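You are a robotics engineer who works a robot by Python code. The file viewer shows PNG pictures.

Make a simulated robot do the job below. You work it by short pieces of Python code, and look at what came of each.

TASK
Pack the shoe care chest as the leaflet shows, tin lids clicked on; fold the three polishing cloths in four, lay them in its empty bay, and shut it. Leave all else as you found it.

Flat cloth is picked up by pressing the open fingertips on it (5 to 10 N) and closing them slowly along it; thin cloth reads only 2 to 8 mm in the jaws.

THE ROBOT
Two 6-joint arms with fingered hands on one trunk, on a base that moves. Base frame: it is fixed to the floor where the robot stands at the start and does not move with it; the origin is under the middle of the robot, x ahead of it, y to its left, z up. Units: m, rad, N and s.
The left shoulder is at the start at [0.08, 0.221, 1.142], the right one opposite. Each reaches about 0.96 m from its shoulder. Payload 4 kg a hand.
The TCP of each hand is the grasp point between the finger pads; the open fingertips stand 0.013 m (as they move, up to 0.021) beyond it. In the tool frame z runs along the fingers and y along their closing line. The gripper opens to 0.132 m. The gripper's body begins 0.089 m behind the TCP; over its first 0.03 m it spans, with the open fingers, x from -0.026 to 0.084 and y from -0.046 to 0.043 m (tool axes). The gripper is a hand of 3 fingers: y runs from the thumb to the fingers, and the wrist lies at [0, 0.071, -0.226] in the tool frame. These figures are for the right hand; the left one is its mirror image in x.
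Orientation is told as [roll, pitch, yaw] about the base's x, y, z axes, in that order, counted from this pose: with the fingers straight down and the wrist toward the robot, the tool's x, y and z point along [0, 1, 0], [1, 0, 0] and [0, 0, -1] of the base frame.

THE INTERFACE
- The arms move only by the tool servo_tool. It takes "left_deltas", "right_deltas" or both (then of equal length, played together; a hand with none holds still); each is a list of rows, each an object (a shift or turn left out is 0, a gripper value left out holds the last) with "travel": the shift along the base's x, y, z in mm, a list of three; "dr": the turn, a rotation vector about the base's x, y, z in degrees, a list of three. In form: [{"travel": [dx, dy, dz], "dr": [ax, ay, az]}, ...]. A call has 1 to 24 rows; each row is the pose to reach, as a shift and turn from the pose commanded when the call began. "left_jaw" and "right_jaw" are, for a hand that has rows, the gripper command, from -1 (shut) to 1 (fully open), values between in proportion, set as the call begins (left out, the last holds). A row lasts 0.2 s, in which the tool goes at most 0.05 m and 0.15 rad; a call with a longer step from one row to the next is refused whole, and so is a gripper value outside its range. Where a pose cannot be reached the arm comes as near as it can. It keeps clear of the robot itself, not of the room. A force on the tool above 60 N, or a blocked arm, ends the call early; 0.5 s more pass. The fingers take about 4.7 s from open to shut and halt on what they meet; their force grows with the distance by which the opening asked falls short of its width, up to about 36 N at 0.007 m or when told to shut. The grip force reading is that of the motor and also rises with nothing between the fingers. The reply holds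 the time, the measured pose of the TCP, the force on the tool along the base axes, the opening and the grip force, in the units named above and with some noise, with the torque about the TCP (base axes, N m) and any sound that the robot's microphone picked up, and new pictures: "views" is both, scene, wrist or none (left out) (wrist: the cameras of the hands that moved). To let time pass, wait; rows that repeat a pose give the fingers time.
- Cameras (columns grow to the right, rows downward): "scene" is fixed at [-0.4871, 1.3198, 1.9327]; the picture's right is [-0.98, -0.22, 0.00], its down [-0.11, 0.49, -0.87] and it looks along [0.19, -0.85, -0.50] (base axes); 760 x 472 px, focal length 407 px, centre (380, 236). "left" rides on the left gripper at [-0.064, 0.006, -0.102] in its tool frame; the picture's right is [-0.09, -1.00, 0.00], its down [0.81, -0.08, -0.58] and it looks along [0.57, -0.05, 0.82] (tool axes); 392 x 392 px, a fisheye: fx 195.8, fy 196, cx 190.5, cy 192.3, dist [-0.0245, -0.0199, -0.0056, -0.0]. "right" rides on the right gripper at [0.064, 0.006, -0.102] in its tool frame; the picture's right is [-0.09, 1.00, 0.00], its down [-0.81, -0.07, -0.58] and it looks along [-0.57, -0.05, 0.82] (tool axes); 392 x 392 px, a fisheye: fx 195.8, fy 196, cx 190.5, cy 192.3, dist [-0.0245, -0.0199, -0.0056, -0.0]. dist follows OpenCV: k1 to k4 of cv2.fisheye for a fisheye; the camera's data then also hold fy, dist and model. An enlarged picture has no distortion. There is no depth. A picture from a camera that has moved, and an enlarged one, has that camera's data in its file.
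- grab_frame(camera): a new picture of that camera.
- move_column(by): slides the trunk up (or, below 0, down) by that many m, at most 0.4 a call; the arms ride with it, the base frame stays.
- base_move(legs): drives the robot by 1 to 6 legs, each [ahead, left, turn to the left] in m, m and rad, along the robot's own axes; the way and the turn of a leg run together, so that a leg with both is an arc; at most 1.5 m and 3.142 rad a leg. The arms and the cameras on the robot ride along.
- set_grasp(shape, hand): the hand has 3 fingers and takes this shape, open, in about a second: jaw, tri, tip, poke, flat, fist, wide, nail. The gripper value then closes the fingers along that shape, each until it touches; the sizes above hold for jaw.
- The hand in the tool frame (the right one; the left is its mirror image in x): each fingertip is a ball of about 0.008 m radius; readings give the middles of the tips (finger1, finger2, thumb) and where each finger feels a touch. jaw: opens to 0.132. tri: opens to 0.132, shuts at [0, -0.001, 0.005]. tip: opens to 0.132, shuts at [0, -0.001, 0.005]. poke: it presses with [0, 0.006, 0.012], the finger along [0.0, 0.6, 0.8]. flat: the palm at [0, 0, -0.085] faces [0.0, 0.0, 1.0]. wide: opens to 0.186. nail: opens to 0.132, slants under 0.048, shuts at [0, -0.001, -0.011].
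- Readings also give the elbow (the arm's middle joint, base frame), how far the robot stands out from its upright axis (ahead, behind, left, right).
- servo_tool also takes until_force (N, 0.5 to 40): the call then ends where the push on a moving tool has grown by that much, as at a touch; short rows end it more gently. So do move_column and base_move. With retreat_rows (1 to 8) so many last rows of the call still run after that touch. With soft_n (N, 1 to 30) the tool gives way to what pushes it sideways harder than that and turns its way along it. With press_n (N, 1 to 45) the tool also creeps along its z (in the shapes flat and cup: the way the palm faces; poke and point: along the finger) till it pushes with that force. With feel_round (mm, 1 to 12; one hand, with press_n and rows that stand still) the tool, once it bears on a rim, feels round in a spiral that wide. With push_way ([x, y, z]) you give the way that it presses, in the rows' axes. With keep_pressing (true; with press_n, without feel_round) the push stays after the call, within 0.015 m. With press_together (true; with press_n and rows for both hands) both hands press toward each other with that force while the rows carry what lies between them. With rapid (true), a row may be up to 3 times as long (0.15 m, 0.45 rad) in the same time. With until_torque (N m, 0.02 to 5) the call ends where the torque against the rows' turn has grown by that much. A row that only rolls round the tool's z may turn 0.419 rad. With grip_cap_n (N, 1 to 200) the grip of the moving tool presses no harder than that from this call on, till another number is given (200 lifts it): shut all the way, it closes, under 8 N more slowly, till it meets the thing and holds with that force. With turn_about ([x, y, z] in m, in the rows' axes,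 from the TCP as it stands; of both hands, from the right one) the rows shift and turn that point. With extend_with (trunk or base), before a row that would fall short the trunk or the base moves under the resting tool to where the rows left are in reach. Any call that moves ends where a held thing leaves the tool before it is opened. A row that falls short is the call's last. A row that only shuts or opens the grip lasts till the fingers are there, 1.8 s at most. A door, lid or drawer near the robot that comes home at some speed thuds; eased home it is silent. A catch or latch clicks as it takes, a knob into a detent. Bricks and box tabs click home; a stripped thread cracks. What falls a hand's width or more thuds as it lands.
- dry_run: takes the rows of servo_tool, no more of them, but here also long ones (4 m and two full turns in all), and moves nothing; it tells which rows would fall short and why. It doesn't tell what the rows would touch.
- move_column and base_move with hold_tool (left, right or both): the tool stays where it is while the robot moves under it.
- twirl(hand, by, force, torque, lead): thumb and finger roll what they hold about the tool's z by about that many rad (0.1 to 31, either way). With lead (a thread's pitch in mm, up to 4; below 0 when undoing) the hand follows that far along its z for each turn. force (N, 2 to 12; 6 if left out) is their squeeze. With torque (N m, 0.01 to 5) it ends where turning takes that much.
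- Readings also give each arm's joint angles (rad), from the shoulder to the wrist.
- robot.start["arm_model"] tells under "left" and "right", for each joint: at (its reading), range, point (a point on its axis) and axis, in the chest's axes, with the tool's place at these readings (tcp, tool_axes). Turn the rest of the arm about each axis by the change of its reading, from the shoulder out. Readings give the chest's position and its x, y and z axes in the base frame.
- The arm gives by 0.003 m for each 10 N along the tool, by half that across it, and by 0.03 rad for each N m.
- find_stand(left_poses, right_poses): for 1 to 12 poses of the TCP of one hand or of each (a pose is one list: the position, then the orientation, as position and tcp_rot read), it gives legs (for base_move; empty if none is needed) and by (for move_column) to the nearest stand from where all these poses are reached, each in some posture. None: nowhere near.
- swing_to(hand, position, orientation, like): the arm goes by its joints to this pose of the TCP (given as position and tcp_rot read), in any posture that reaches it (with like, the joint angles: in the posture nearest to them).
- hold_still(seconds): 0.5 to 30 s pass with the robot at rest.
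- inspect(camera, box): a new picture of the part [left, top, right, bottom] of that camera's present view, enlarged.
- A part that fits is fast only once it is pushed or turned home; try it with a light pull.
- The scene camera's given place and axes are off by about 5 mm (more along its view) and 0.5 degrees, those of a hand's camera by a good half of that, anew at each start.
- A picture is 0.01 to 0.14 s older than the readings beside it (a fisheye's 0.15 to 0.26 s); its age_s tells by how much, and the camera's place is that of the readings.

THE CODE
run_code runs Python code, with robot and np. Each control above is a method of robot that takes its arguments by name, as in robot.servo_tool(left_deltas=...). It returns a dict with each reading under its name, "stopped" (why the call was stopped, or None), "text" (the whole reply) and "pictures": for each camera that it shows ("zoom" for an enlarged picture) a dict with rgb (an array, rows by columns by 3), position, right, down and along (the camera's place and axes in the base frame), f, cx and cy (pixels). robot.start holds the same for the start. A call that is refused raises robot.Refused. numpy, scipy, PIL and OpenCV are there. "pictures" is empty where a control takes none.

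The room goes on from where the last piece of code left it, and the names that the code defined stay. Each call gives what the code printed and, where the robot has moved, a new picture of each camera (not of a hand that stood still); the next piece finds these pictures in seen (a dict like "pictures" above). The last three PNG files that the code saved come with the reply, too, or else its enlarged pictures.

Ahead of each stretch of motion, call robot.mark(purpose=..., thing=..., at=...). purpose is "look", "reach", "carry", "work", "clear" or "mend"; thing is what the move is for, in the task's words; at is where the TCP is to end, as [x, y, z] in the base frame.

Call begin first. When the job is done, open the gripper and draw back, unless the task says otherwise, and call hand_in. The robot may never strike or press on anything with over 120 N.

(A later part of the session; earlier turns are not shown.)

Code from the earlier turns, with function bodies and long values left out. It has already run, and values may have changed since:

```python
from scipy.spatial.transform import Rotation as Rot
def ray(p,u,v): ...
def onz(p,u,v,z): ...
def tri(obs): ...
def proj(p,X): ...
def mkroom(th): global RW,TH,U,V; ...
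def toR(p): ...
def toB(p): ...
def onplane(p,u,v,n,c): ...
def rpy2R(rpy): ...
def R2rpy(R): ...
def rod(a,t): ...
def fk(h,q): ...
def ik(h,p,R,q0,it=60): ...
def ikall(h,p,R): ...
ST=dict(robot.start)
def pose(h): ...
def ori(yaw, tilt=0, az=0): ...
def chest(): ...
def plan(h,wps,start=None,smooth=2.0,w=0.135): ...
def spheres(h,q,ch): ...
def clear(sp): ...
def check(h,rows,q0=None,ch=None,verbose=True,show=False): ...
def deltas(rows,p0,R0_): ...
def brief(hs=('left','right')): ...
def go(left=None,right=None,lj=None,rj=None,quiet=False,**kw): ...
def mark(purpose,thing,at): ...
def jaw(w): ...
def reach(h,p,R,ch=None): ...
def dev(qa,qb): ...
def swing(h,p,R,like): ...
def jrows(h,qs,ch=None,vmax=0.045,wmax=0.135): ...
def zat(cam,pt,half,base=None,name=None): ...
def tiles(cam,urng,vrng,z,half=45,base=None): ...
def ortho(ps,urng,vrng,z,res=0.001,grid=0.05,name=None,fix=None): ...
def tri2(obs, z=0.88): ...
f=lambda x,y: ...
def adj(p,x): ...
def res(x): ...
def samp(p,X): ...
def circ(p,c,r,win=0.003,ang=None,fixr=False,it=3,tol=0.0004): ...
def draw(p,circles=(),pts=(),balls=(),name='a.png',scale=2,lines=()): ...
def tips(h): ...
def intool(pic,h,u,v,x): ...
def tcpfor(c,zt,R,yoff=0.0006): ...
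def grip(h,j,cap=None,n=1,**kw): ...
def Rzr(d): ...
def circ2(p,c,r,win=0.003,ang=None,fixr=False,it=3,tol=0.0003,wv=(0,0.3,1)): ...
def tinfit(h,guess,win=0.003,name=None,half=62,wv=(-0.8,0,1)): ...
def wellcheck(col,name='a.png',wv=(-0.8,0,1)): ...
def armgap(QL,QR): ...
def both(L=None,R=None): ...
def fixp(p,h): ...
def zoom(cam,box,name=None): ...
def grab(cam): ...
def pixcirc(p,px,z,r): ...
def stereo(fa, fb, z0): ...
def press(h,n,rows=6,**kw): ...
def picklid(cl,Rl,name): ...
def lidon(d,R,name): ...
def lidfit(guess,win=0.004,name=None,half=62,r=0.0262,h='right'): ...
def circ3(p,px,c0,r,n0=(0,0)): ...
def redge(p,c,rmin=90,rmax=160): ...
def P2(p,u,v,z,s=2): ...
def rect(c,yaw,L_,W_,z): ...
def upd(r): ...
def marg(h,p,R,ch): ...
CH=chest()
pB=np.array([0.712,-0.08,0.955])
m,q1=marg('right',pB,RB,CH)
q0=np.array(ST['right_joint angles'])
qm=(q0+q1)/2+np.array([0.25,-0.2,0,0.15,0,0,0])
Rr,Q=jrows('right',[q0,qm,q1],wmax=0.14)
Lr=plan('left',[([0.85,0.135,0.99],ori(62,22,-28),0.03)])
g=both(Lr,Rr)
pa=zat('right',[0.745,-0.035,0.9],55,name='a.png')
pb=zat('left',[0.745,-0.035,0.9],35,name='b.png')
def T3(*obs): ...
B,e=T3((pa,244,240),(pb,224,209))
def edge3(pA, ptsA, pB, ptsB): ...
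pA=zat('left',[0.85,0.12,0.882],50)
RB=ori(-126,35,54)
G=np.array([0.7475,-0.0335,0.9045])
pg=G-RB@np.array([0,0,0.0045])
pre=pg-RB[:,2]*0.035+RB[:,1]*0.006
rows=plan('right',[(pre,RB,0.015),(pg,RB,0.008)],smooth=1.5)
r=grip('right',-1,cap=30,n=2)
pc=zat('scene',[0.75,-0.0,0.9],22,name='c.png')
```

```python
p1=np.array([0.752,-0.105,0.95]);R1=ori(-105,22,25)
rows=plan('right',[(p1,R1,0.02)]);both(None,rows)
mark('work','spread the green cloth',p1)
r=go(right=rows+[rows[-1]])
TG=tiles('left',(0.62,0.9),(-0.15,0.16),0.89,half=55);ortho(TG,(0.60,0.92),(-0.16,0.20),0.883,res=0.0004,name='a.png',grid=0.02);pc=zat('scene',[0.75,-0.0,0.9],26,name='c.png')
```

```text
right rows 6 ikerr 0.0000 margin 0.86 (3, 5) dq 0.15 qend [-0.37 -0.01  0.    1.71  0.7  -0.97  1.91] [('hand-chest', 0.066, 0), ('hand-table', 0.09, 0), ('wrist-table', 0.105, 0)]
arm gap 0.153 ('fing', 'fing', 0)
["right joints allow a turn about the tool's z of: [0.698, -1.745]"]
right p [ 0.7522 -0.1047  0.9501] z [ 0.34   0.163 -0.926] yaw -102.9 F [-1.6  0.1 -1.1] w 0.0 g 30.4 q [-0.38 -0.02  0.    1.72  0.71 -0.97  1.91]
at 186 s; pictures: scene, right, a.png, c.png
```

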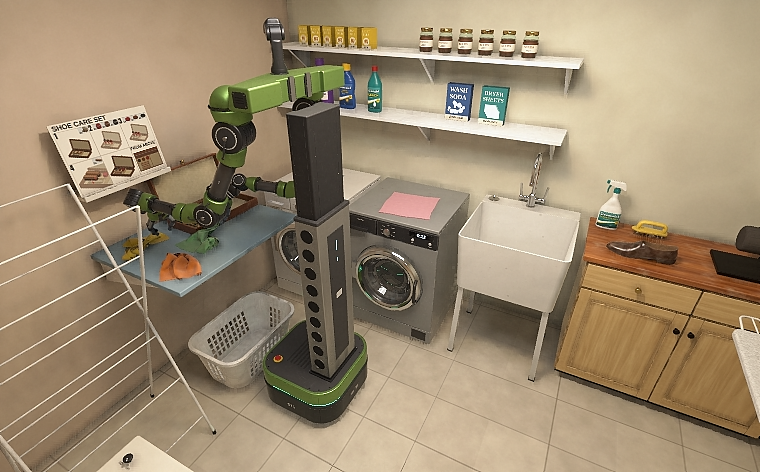

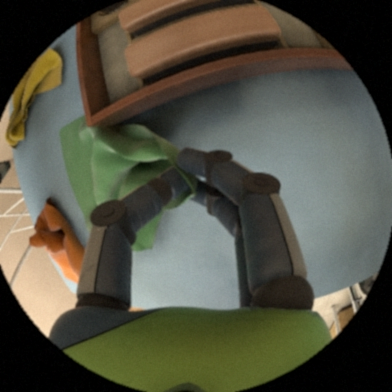

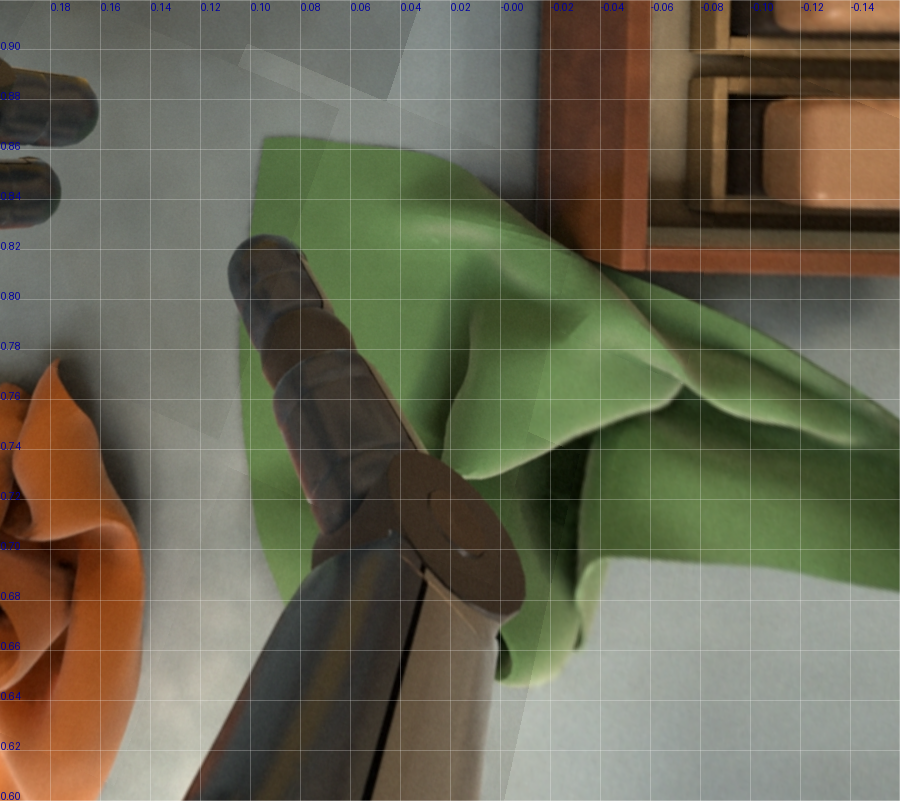

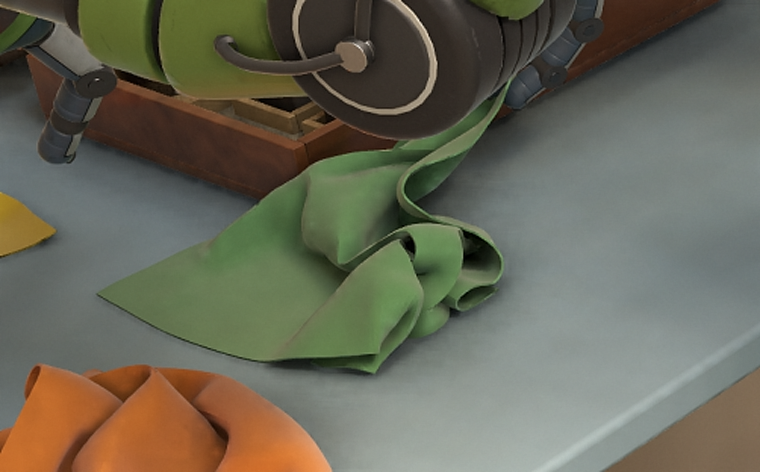

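```python
def flatpinch(h,c,R,name,n=6,zc=0.882,show=True,pre=0.03,w=None,via=None):
    pg=tcpfor(c,zc+0.008+0.012*abs(R[2,0]),R,yoff=0)
    rows=plan(h,(via or [])+[(pg+[0,0,pre],R,0.035),(pg+[0,0,0.008],R,0.014)],smooth=1.5)
    q,e,mm,Q=check(h,rows);assert e<1e-3
    mark('reach',name,pg)
    r=go(**{h:rows,h[0]+'j':None if w is None else jaw(w)},quiet=True);assert not r['stopped']
    mark('work','pinch up the '+name,pg)
    r=press(h,n,rows=5,push_way=[0,0,-1])
    if show:zoom(h,[110,100,270,240],'a.png')
    r=upd(robot.servo_tool(**{h+'_deltas':[dict(travel=[0,0,0],dr=[0,0,0])]*8,h+'_jaw':-1.0},press_n=n,push_way=[0,0,-1],grip_cap_n=30))
    print(r['stopped'],r['time'],ST[h+'_fingertips']);brief([h])
    if show:zoom(h,[110,100,270,240],'b.png')
RA=ori(55,6,-35);cA=np.array([0.865,0.095])+0.038*np.array([np.cos(np.radians(-136)),np.sin(np.radians(-136))])
print(marg('left',np.r_[cA,0.895],RA,chest()))
both(plan('left',[(np.r_[cA,0.90],RA)]),None)
flatpinch('left',cA,RA,'green cloth, flat corner')
pc=zat('scene',[0.80,0.04,0.9],22,name='c.png')
```

```text
(np.float64(0.19611090226129257), array([ 0.0809,  0.5162,  0.    ,  0.915 ,  0.5969, -1.811 ,  0.8754]))
left rows 5 ikerr 0.0000 margin 0.07 (5, 0) dq 0.14 qend [ 0.08  0.51  0.    0.94  0.6  -1.83  0.89] [('hand-chest', 0.081, 4), ('wrist-shelf', 0.094, 4), ('hand-table', 0.099, 4)]
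arm gap 0.121 ('hand', 'fing', 4)
left rows 6 ikerr 0.0000 margin 0.07 (5, 0) dq 0.11 qend [ 0.08  0.51  0.    0.96  0.6  -1.84  0.89] [('hand-chest', 0.085, 5), ('wrist-shelf', 0.092, 3), ('hand-table', 0.103, 5)]
["left joints allow a turn about the tool's z of: [0.698, -1.92]"]
None [] t 189.1 [0.2, 1.55, 2.49]
left p [0.8378 0.0691 0.8954] z [ 0.089 -0.059 -0.994] yaw 54.9 F [-1.6  2.1  7.4] w 0.0394 g 0.0 q [ 0.08  0.51  0.    0.94  0.6  -1.82  0.88]
None 193.0 [[-0.0118, 0.0066, 0.0059], [0.0118, 0.0074, 0.0042], [0.0002, -0.0039, 0.0038]]
left p [0.8381 0.0686 0.8953] z [ 0.087 -0.064 -0.994] yaw 54.8 F [-0.2  2.4  5.8] w 0.0 g 29.9 q [ 0.08  0.51  0.    0.93  0.6  -1.82  0.87]
at 193 s; pictures: scene, left, a.png, b.png, c.png
```

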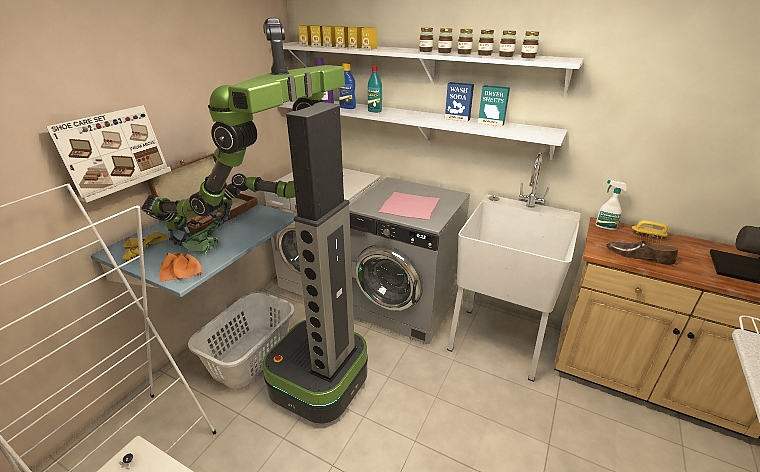

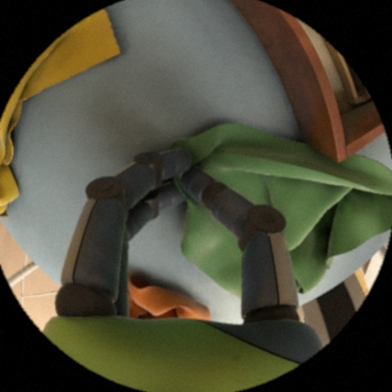

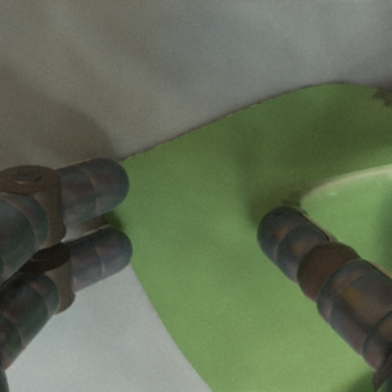

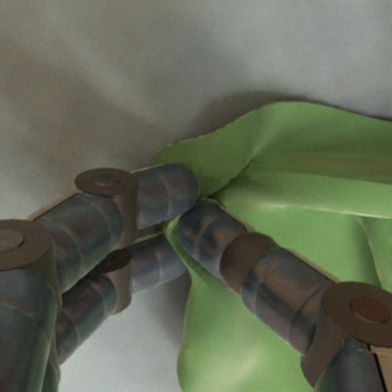

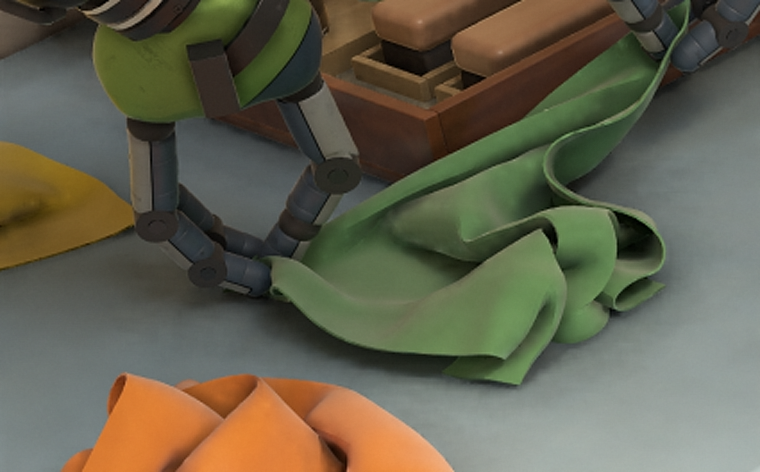

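```python
def plan2(wps,smooth=2.0):
    # wps: (pL,RL,pR,RR,speed[,mintime]) on one time base
    pl,Rl_=pose('left');pr,Rr_=pose('right');WL=[];WR=[]
    for w in wps:
        a,A,b,B_,v=w[:5];a=pl if a is None else np.array(a,float);b=pr if b is None else np.array(b,float);A=Rl_ if A is None else A;B_=Rr_ if B_ is None else B_
        T=max(np.linalg.norm(a-pl)/v,np.linalg.norm(b-pr)/v,np.linalg.norm(Rot.from_matrix(A@Rl_.T).as_rotvec())/0.135,np.linalg.norm(Rot.from_matrix(B_@Rr_.T).as_rotvec())/0.135,w[5] if len(w)>5 else 0.1)+1e-6
        WL.append((a,A,1.0,T));WR.append((b,B_,1.0,T));pl,Rl_,pr,Rr_=a,A,b,B_
    return plan('left',WL,smooth=smooth),plan('right',WR,smooth=smooth)
def gp(h):
    p,R=pose(h);return p+R[:,2]*0.005
print(np.linalg.norm(gp('left')-gp('right')))
VC=-0.13;Dg=0.196
RLh=ori(72,38,-10);RRh=ori(-72,38,10)
Lr,Rr=plan2([([0.80,0.045,0.99],ori(62,18,-25),[0.755,-0.14,1.01],ori(-90,28,18),0.03),([0.765,VC+Dg/2,1.165],RLh,[0.765,VC-Dg/2,1.165],RRh,0.035)],smooth=2.5)
print([round(float(np.linalg.norm(a[0]-b[0])),3) for a,b in zip(Lr,Rr)])
g=both(Lr,Rr);assert g>0.01
mark('work','lift and open the green cloth',Lr[-1][0])
r=go(left=Lr+[Lr[-1]]*2,right=Rr)
pc=zat('scene',[0.765,VC,1.03],45,name='c.png')
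```

```text
0.1999957229436471
[0.2, 0.198, 0.195, 0.193, 0.191, 0.191, 0.192, 0.192, 0.193, 0.195, 0.196, 0.196]
left rows 12 ikerr 0.0000 margin 0.11 (5, 4) dq 0.19 qend [-0.11  0.08  0.    2.25  0.74 -1.77  1.49] [('hand-chest', 0.083, 0), ('wrist-shelf', 0.099, 0), ('hand-table', 0.1, 0)]
right rows 12 ikerr 0.0000 margin 0.23 (5, 11) dq 0.10 qend [-0.08  0.08  0.    2.25  0.76 -1.78  1.47] [('hand-chest', 0.125, 0), ('hand-table', 0.145, 0), ('wrist-table', 0.197, 0)]
arm gap 0.113 ('fing', 'fing', 7)
["left joints allow a turn about the tool's z of: [0.349, -1.396]", "right joints allow a turn about the tool's z of: [1.396, -0.349]"]
left p [ 0.7641 -0.0321  1.1621] z [ 0.607 -0.107 -0.787] yaw 73.8 F [ 0.7  1.3 -1.3] w 0.0 g 29.8 q [-0.1   0.06  0.    2.26  0.74 -1.76  1.48]
right p [ 0.7657 -0.2271  1.1644] z [ 0.603  0.102 -0.791] yaw -73.7 F [-2.3 -0.5 -1.3] w 0.0 g 29.7 q [-0.09  0.08  0.    2.26  0.75 -1.78  1.48]
at 197 s; pictures: scene, right, left, c.png
```

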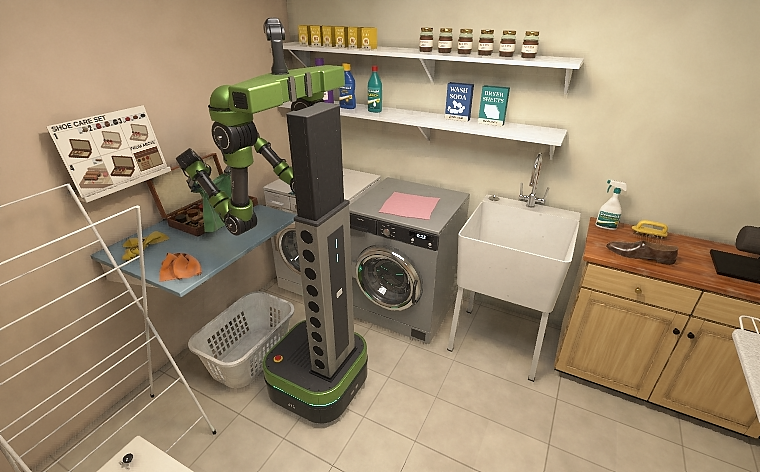

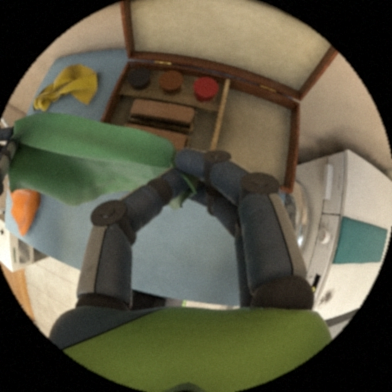

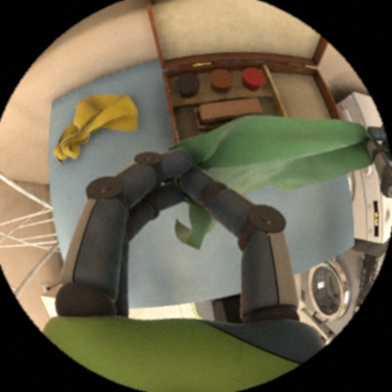

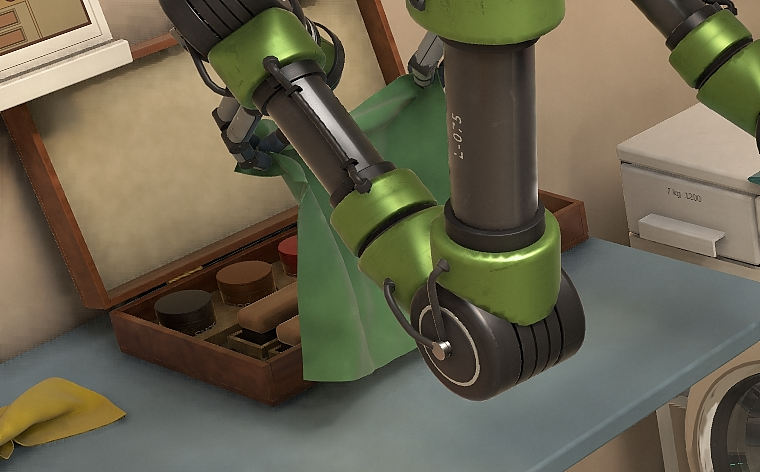

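```python
pa=zoom('left',[150,100,290,260],'a.png');pb=zoom('right',[60,95,220,235],'b.png');pc=zoom('scene',[190,180,250,240],'c.png')
```

```text
at 199 s; pictures: a.png, b.png, c.png
```

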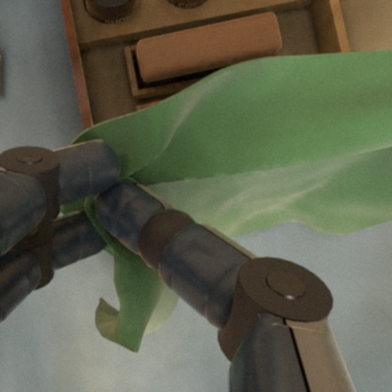

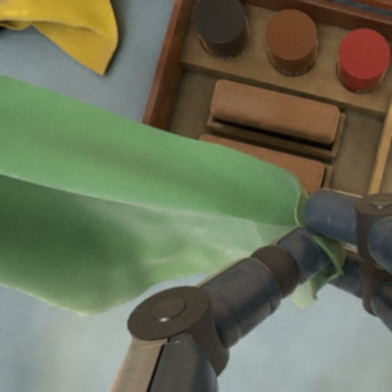

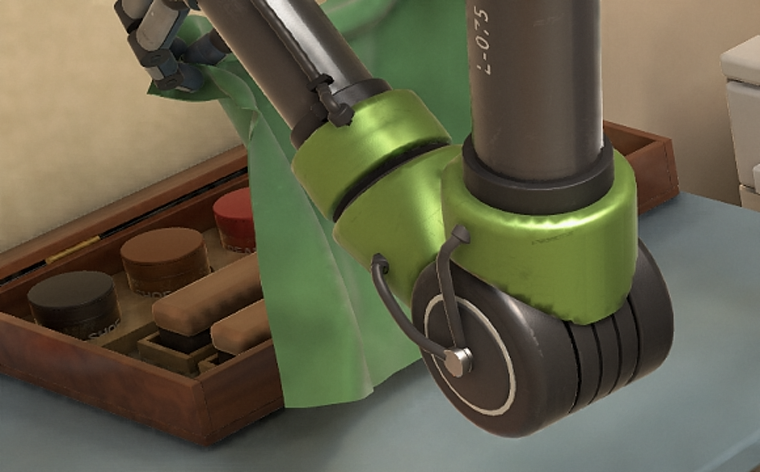

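```python
pa=zoom('left',[160,195,230,265],'a.png');pb=zoom('right',[150,170,220,240],'b.png')
print(T3((pa,90,130),(pc,286,408)),T3((pa,170,290),(pc,286,408)))
TG=tiles('left',(0.66,0.86),(-0.28,0.04),0.92,half=45);ortho(TG,(0.66,0.86),(-0.30,0.06),0.92,res=0.0005,name='c.png',grid=0.02);
for z in (0.90,0.92,0.94):print(z,toR(onz(pc,286,408,z)),toR(onz(pc,367,398,z)),toR(onz(pc,420,358,z)))
```

```text
(array([0.7265, 0.0027, 0.9454]), [0.0066, 0.0066]) (array([0.6877, 0.0042, 0.9628]), [0.0153, 0.0153])
0.9 [ 0.7924 -0.0545  0.9   ] [ 0.7561 -0.0884  0.9   ] [ 0.7661 -0.1439  0.9   ]
0.92 [ 0.7613 -0.0314  0.92  ] [ 0.7257 -0.0646  0.92  ] [ 0.7355 -0.1191  0.92  ]
0.94 [ 0.7302 -0.0083  0.94  ] [ 0.6953 -0.0409  0.94  ] [ 0.705  -0.0942  0.94  ]
at 199 s; pictures: a.png, b.png, c.png
```

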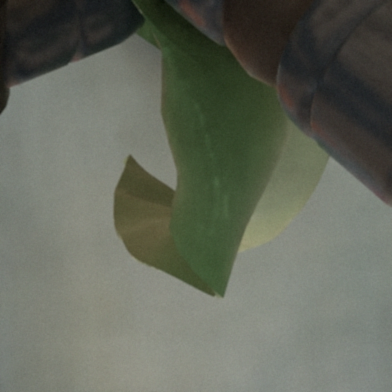

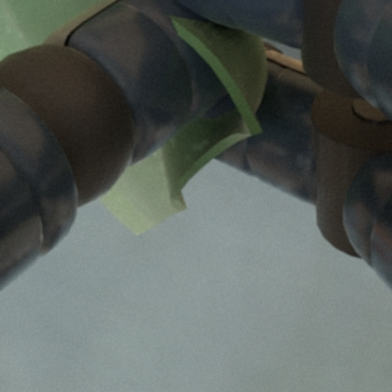

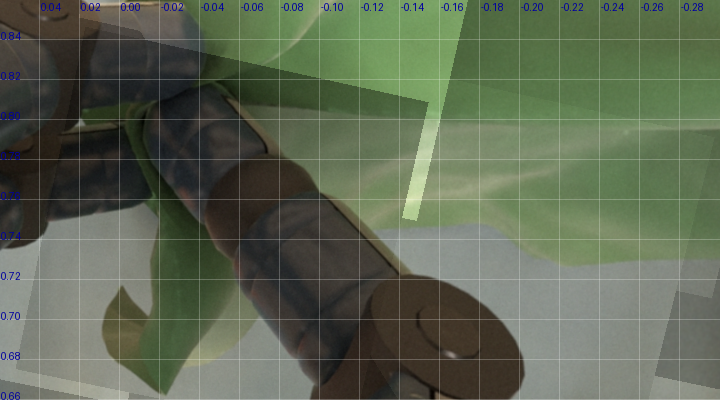

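```python
print(T3((pa,130,155),(pc,286,408)))
Dg=0.199
def pair(u,z,vc=None,D=None):
    vc=VC if vc is None else vc;D=Dg if D is None else D
    return [u,vc+D/2,z],[u,vc-D/2,z]
def wp2(u,z,yaw,tilt,v,**k):
    a,b=pair(u,z,**k);return (a,ori(yaw,tilt,-10),b,ori(-yaw,tilt,10),v)
Lr,Rr=plan2([wp2(0.805,1.128,72,34,0.02),wp2(0.74,1.06,72,28,0.02),wp2(0.63,0.975,72,20,0.022),wp2(0.565,0.955,72,14,0.02)],smooth=2.0)
g=both(Lr,Rr);assert g>0.01
mark('work','lay the green cloth down flat',Lr[-1][0])
r=go(left=Lr+[Lr[-1]],right=Rr)
def tops(u=(0.52,0.84),v=(-0.32,0.06),z=0.882,hs=('left','right'),half=55,res=0.0004):
    o={}
    for h,nm in zip(hs,('a.png','b.png')):
        o[h]=tiles(h,u,v,z,half=half);ortho(o[h],u,v,z,res=res,name=nm,grid=0.02)
    return o
O=tops();pc=zat('scene',[0.68,VC,0.9],32,name='c.png')
```

```text
(array([ 0.7206, -0.0024,  0.9458]), [0.001, 0.001])
left rows 20 ikerr 0.0000 margin 0.25 (5, 0) dq 0.07 qend [-0.22 -0.41  0.    2.16  0.68 -1.58  1.46] [('hand-table', 0.151, 19), ('hand-shelf', 0.193, 3), ('hand-leaf', 0.204, 3)]
right rows 20 ikerr 0.0000 margin 0.23 (5, 0) dq 0.07 qend [-0.18 -0.41  0.    2.16  0.69 -1.61  1.42] [('hand-table', 0.151, 19), ('hand-chest', 0.212, 14), ('wrist-table', 0.229, 19)]
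arm gap 0.113 ('fing', 'fing', 19)
["left joints allow a turn about the tool's z of: [0.698, -1.222]", "right joints allow a turn about the tool's z of: [1.222, -0.524]"]
left p [ 0.5646 -0.03    0.9547] z [ 0.235 -0.042 -0.971] yaw 72.2 F [ 0.7  0.3 -0.6] w 0.0 g 30.2 q [-0.21 -0.41  0.    2.16  0.68 -1.59  1.45]
right p [ 0.5645 -0.2294  0.955 ] z [ 0.244  0.049 -0.969] yaw -72.3 F [-0.8  0.8 -0.8] w 0.0 g 29.8 q [-0.17 -0.42  0.    2.16  0.7  -1.6   1.41]
at 205 s; pictures: scene, right, left, a.png, b.png, c.png
```

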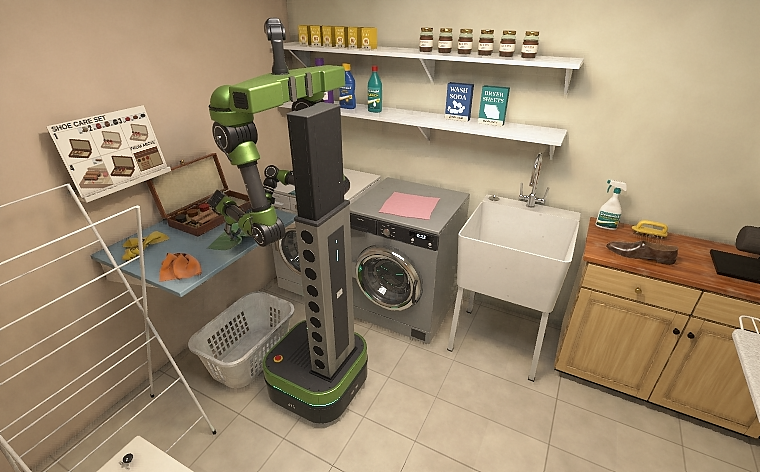

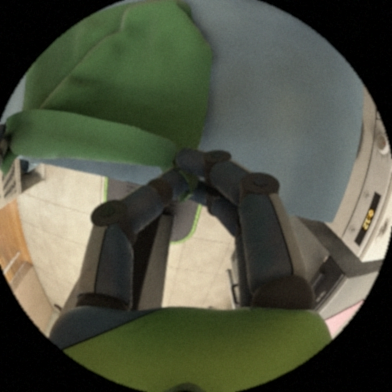

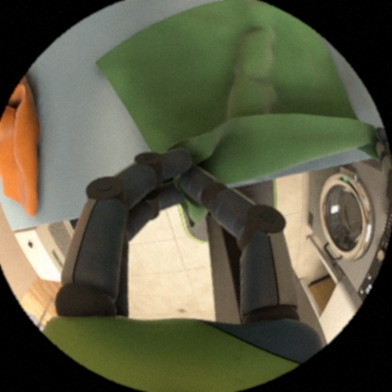

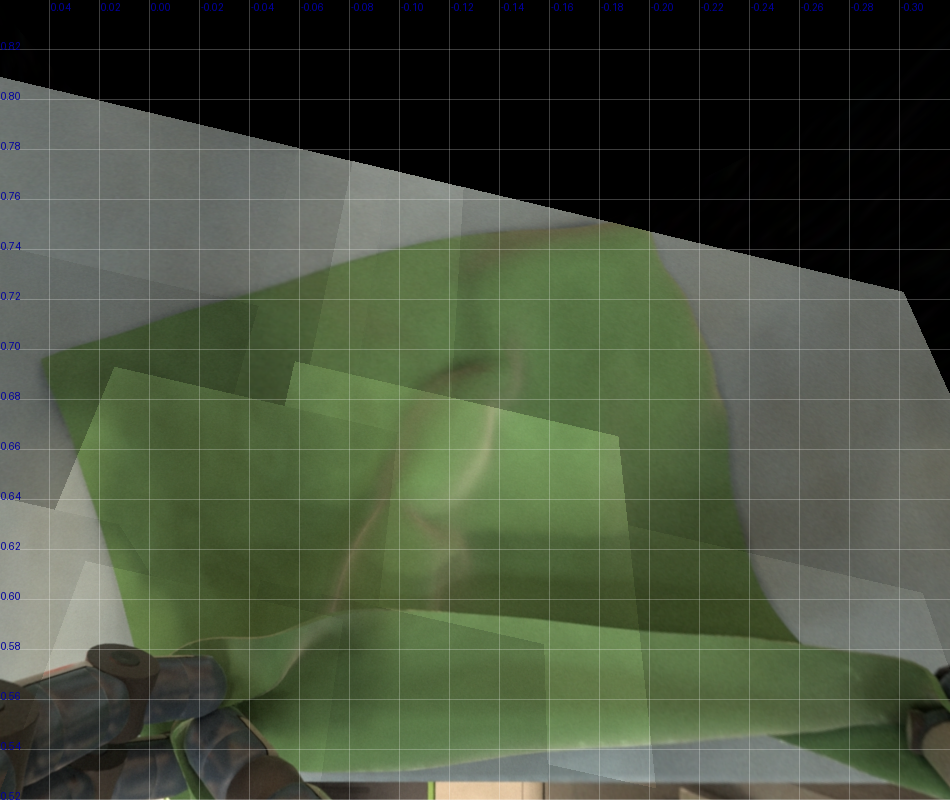

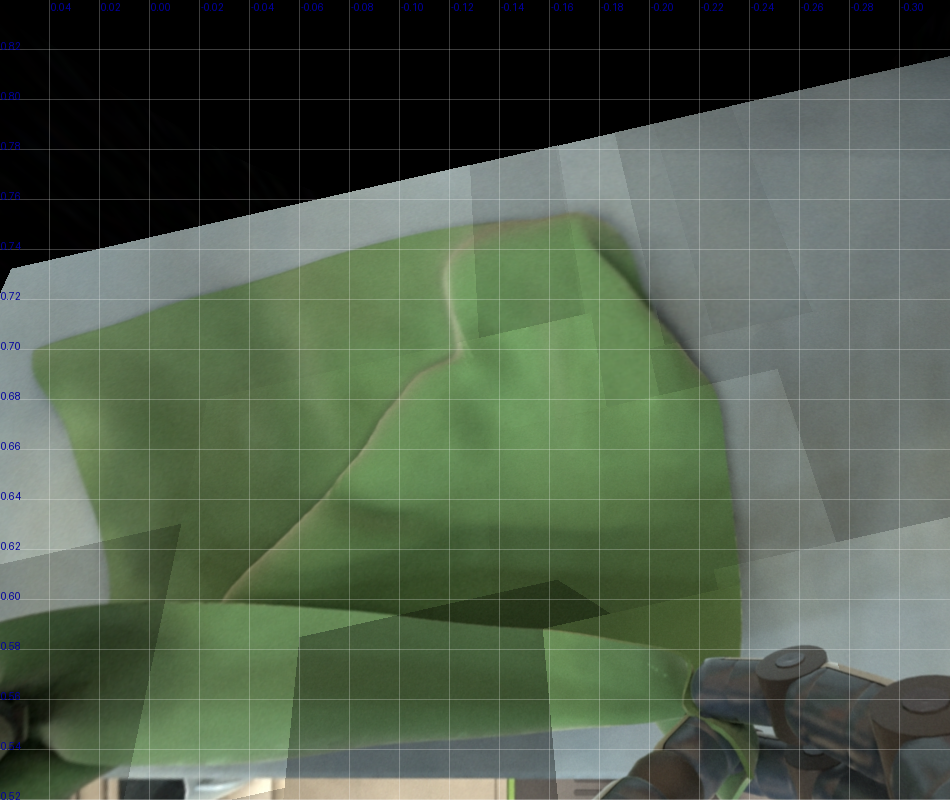

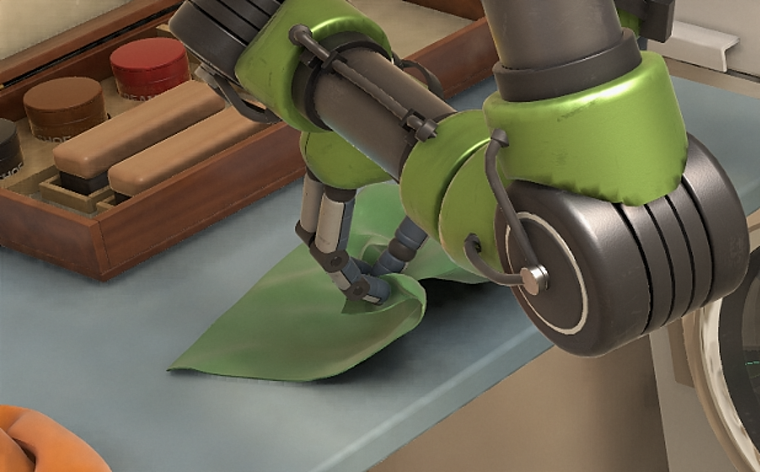

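```python
def orip(h,phi,psi,curl=0):
    s=1 if h=='left' else -1;f=np.radians(phi);ps=np.radians(psi)
    d=np.array([np.sin(f),0,-np.cos(f)]);y=np.array([np.cos(f),0,np.sin(f)]);z=np.cos(ps)*d+np.sin(ps)*np.array([0,-s,0])
    return Rzr(s*curl)@np.stack([np.cross(y,z),y,z],1)
for zc_ in (1.51,1.58):
  ch=(np.array([0.232,-0.123,zc_]),np.eye(3))
  for name,p in (('high',[0.79,-0.03,1.135]),('mid',[0.68,-0.03,1.02]),('near',[0.59,-0.03,0.965])):
    print(zc_,name,' | '.join('psi%d:'%psi+' '.join('%5.2f'%marg('left',p,orip('left',phi,psi),ch)[0] for phi in (30,40,50,60,70)) for psi in (20,35,45)))
```

```text
1.51 high psi20:-1.00 -1.00 -1.00  0.18  0.35 | psi35:-1.00 -1.00 -1.00  0.15  0.37 | psi45:-1.00 -1.00 -1.00  0.11  0.29
1.51 mid psi20:-1.00  0.08  0.32  0.37  0.41 | psi35:-1.00  0.06  0.26  0.44  0.47 | psi45:-1.00  0.02  0.19  0.38  0.54
1.51 near psi20: 0.09  0.33  0.37  0.40  0.45 | psi35: 0.05  0.25  0.44  0.46  0.49 | psi45:-1.00  0.17  0.35  0.53  0.57
1.58 high psi20:-1.00 -1.00  0.16  0.39  0.51 | psi35:-1.00 -1.00  0.14  0.34  0.56 | psi45:-1.00 -1.00  0.10  0.28  0.46
1.58 mid psi20: 0.08  0.29  0.52  0.58  0.62 | psi35: 0.06  0.24  0.45  0.65  0.68 | psi45: 0.03  0.19  0.36  0.55  0.74
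1.58 near psi20: 0.29  0.52  0.59  0.55  0.52 | psi35: 0.23  0.43  0.65  0.60  0.56 | psi45: 0.17  0.33  0.52  0.67  0.63
at 205 s; pictures: none, as the robot has not moved
```

```python
def wq2(u,z,phi,psi,v,curl=0,**k):
    a,b=pair(u,z,**k);A=orip('left',phi,psi,curl);B_=orip('right',phi,psi,curl)
    return (np.array(a)-0.005*A[:,2],A,np.array(b)-0.005*B_[:,2],B_,v)
Dg=0.198
Lr,Rr=plan2([wq2(0.66,1.05,48,20,0.025,curl=28),wq2(0.765,1.15,63,35,0.025)],smooth=2.0)
g=both(Lr,Rr);assert g>0.01
mark('mend','green cloth, tucked corner',Lr[-1][0])
r=go(left=Lr+[Lr[-1]]*3,right=Rr)
pc=zat('scene',[0.78,VC,1.03],38,name='c.png')
pa=zat('left',[0.79,VC,0.95],75,name='a.png');pb=zat('right',[0.79,VC,0.95],75,name='b.png')
```

```text
left rows 17 ikerr 0.0000 margin 0.16 (5, 16) dq 0.19 qend [ 0.02 -0.05  0.    2.22  0.48 -1.85 -0.3 ] [('hand-table', 0.154, 0), ('wrist-rack2', 0.215, 16), ('wrist-rack3', 0.218, 16)]
right rows 17 ikerr 0.0000 margin 0.15 (5, 16) dq 0.19 qend [ 0.05 -0.05  0.    2.22  0.49 -1.86 -0.32] [('hand-table', 0.154, 0), ('wrist-table', 0.232, 0), ('hand-chest', 0.24, 0)]
arm gap 0.026 ('hand', 'hand', 8)
["left joints allow a turn about the tool's z of: [2.443, -3.491]", "right joints allow a turn about the tool's z of: [3.491, -2.269]"]
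left p [ 0.762  -0.028   1.1519] z [ 0.732 -0.572 -0.37 ] yaw 0.2 F [ 0.9  0.7 -1.6] w 0.0 g 30.2 q [ 0.02 -0.06  0.    2.24  0.48 -1.85 -0.3 ]
right p [ 0.7624 -0.2325  1.1517] z [ 0.731  0.571 -0.374] yaw 0.0 F [-4.7 -1.2 -1.2] w 0.0 g 30.4 q [ 0.04 -0.05  0.    2.23  0.49 -1.86 -0.32]
at 210 s; pictures: scene, right, left, c.png, a.png, b.png
```

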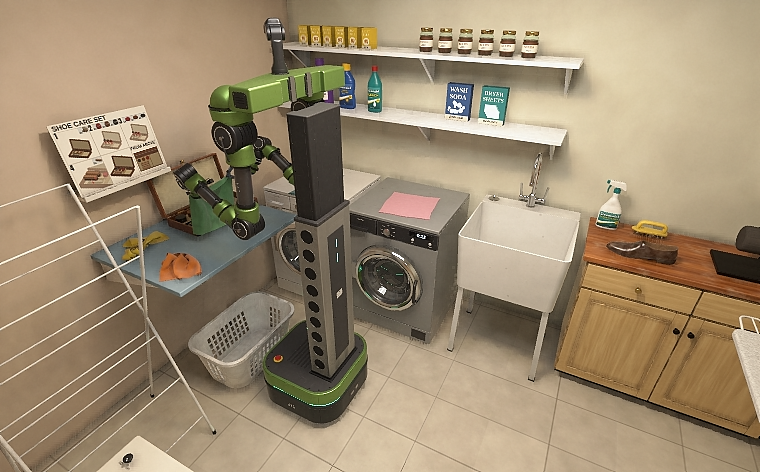

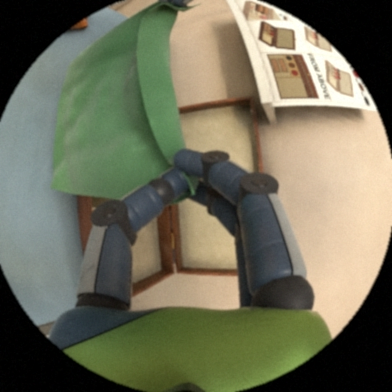

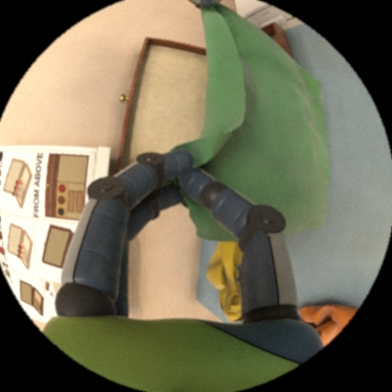

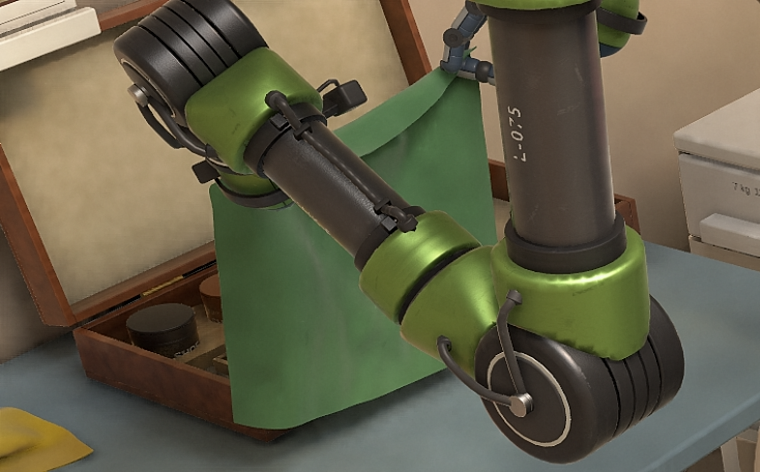

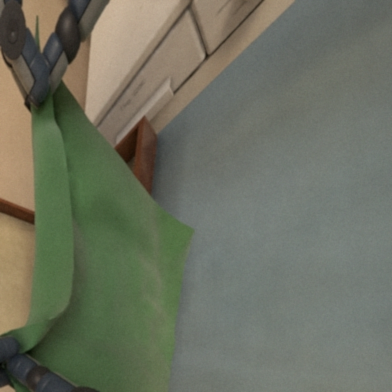

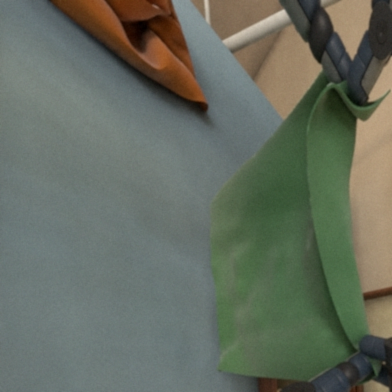

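```python
print('right corner',T3((pa,194,231),(pb,218,371)))
pl_=grab('left');print('left corner',T3((pl_,300,232),(pc,234,422)),T3((pl_,327,228),(pc,285,429)))
Lr,Rr=plan2([wq2(0.785,1.118,62,35,0.018),wq2(0.73,1.06,58,35,0.02),wq2(0.63,0.985,52,33,0.022),wq2(0.572,0.965,46,30,0.02)],smooth=2.0)
g=both(Lr,Rr);assert g>0.01
mark('work','lay the green cloth down flat',Lr[-1][0])
r=go(left=Lr+[Lr[-1]],right=Rr)
O=tops();pc=zat('scene',[0.68,VC,0.9],32,name='c.png')
```

```text
right corner (array([ 0.748 , -0.219 ,  0.9229]), [0.0029, 0.0029])
left corner (array([0.8   , 0.0266, 0.9294]), [0.0005, 0.0005]) (array([0.754 , 0.015 , 0.9294]), [0.0021, 0.0021])
left rows 17 ikerr 0.0000 margin 0.17 (5, 0) dq 0.05 qend [-0.07 -0.58  0.    2.19  0.39 -1.56 -0.29] [('hand-table', 0.122, 14), ('wrist-rack2', 0.202, 7), ('wrist-table', 0.217, 14)]
right rows 17 ikerr 0.0000 margin 0.16 (5, 0) dq 0.05 qend [-0.01 -0.58  0.    2.19  0.39 -1.58 -0.34] [('hand-table', 0.122, 14), ('hand-chest', 0.215, 6), ('wrist-table', 0.217, 14)]
arm gap 0.150 ('hand', 'hand', 16)
["left joints allow a turn about the tool's z of: [2.618, -0.873]", "right joints allow a turn about the tool's z of: [0.698, -2.618]"]
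left p [ 0.5682 -0.0286  0.9683] z [ 0.623 -0.502 -0.599] yaw -0.2 F [ 0.5  0.4 -0.8] w 0.0 g 30.4 q [-0.06 -0.58  0.    2.2   0.39 -1.55 -0.3 ]
right p [ 0.5679 -0.2313  0.9685] z [ 0.625  0.5   -0.599] yaw 0.0 F [-3.9 -1.  -0.2] w 0.0 g 30.2 q [-0.02 -0.58  0.    2.2   0.39 -1.57 -0.34]
at 215 s; pictures: scene, right, left, a.png, b.png, c.png
```

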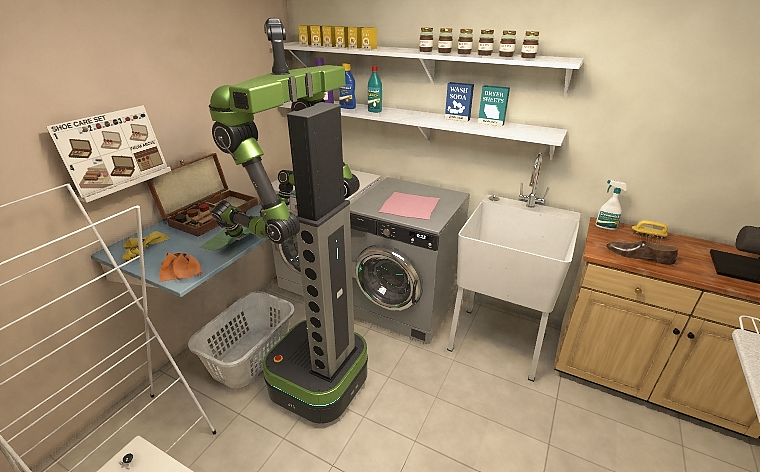

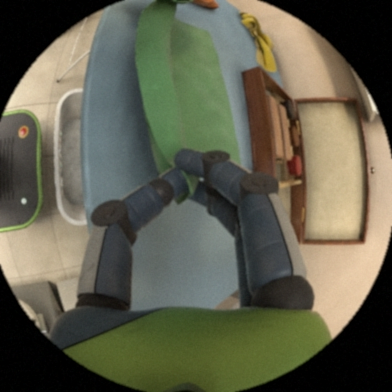

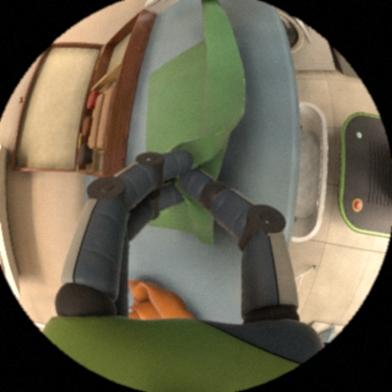

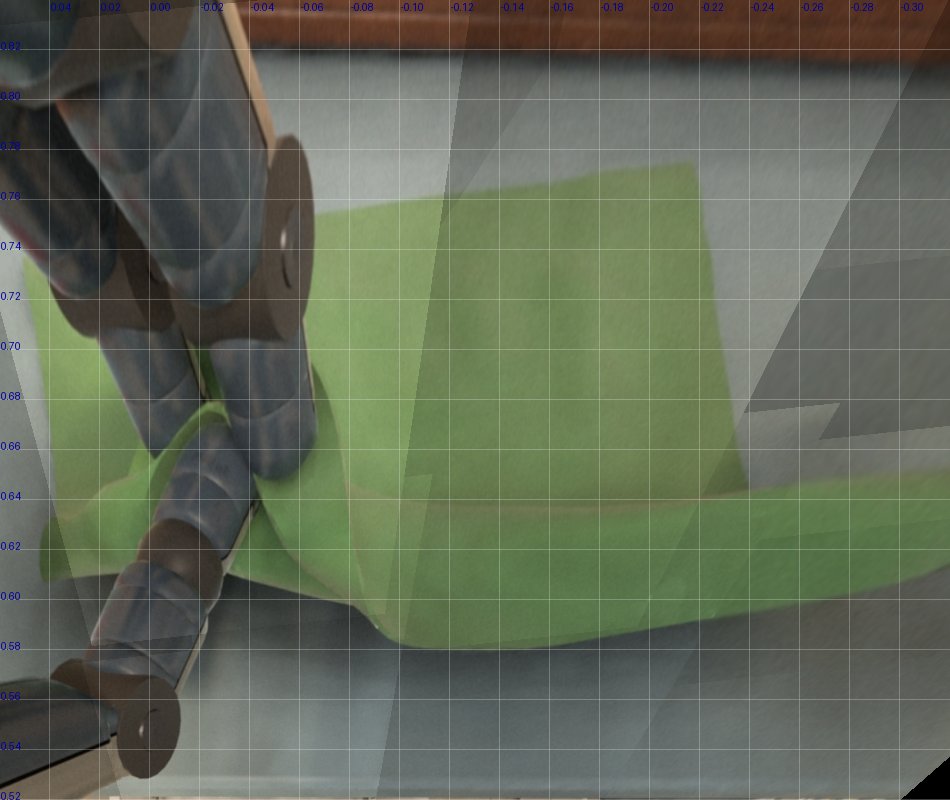

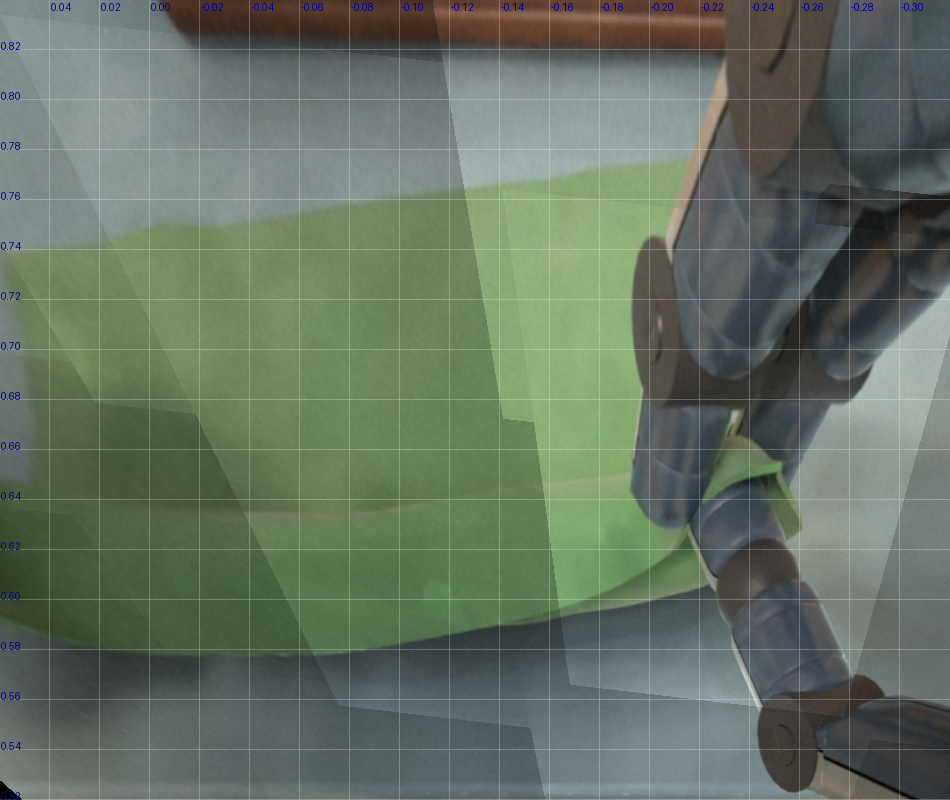

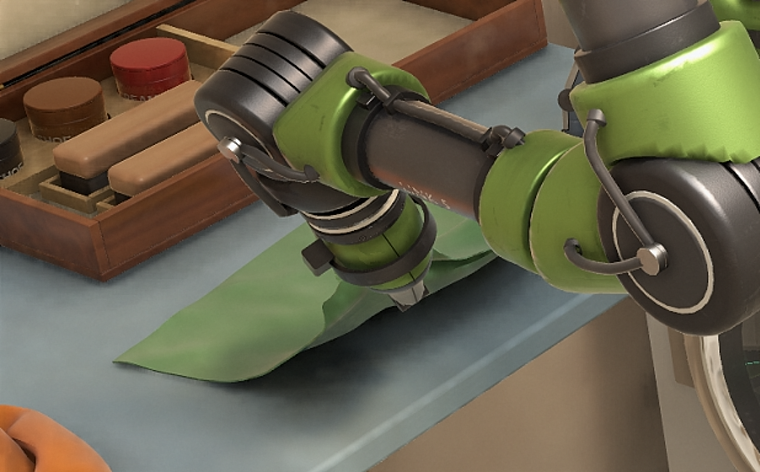

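```python
D_=np.array([0.738,0.052]);C_=np.array([0.775,-0.218]);e1=(C_-D_)/np.linalg.norm(C_-D_);e2=np.array([e1[1],-e1[0]]);print(e1,e2)
tL=D_+0.050*e1+0.043*e2;tR=C_-0.021*e1+0.017*e2;print(tL,tR,np.linalg.norm(tL-tR))
RLe=ori(56,10,-34);RRe=ori(-50,14,40)
def mix(A,B_,t): return Rot.from_rotvec(Rot.from_matrix(B_@A.T).as_rotvec()*t).as_matrix()@A
_,RL0=pose('left');_,RR0=pose('right')
def tp(p,R): return np.array(p,float)-0.005*R[:,2]
W=[]
for a,b,t,v in (([0.615,-0.017,0.955],[0.645,-0.217,0.975],0.45,0.02),([tL[0]-0.018,tL[1]-0.003,0.925],[tR[0]-0.022,tR[1]-0.003,0.932],0.9,0.018),(np.r_[tL,0.899],np.r_[tR,0.899],1,0.012)):
    A=mix(RL0,RLe,t);B_=mix(RR0,RRe,t);W.append((tp(a,A),A,tp(b,B_),B_,v))
Lr,Rr=plan2(W);g=both(Lr,Rr);print([round(float(np.linalg.norm(a[0]+0.005*a[1][:,2]-b[0]-0.005*b[1][:,2])),3) for a,b in zip(Lr,Rr)])
assert g>0.0
mark('work','fold the green cloth in half',Lr[-1][0])
r=go(left=Lr+[Lr[-1]],right=Rr)
O=tops(u=(0.56,0.84),v=(-0.28,0.10),z=0.884);pc=zat('scene',[0.70,-0.08,0.9],30,name='c.png')
```

```text
[ 0.1358 -0.9907] [-0.9907 -0.1358]
[ 0.7022 -0.0034] [ 0.7553 -0.1995] 0.20319369607406387
left rows 16 ikerr 0.0000 margin 0.10 (5, 9) dq 0.15 qend [-0.04  0.05  0.    1.58  0.7  -1.85  1.09] [('hand-chest', 0.095, 15), ('hand-table', 0.102, 15), ('wrist-table', 0.178, 15)]
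right rows 16 ikerr 0.0000 margin 0.10 (5, 7) dq 0.16 qend [-0.13  0.2   0.    1.39  0.72 -1.78  0.99] [('hand-chest', 0.076, 15), ('hand-table', 0.1, 15), ('wrist-chest', 0.135, 15)]
arm gap 0.099 ('hand', 'hand', 8)
[0.198, 0.198, 0.199, 0.2, 0.202, 0.203, 0.203, 0.203, 0.203, 0.202, 0.202, 0.202, 0.203, 0.203, 0.203, 0.203]
["left joints allow a turn about the tool's z of: [0.349, -1.745]", "right joints allow a turn about the tool's z of: [1.92, -0.524]"]
left p [ 0.7023 -0.0034  0.9038] z [ 0.145 -0.098 -0.985] yaw 56.0 F [ 0.3  0.7 -0.2] w 0.0 g 29.9 q [-0.04  0.04  0.    1.6   0.7  -1.85  1.09]
right p [ 0.7553 -0.2     0.9032] z [ 0.186  0.16  -0.969] yaw -49.9 F [-0.9  0.8 -0.2] w 0.0 g 30.3 q [-0.13  0.19  0.    1.41  0.72 -1.78  1.  ]
at 219 s; pictures: scene, right, left, a.png, b.png, c.png
```

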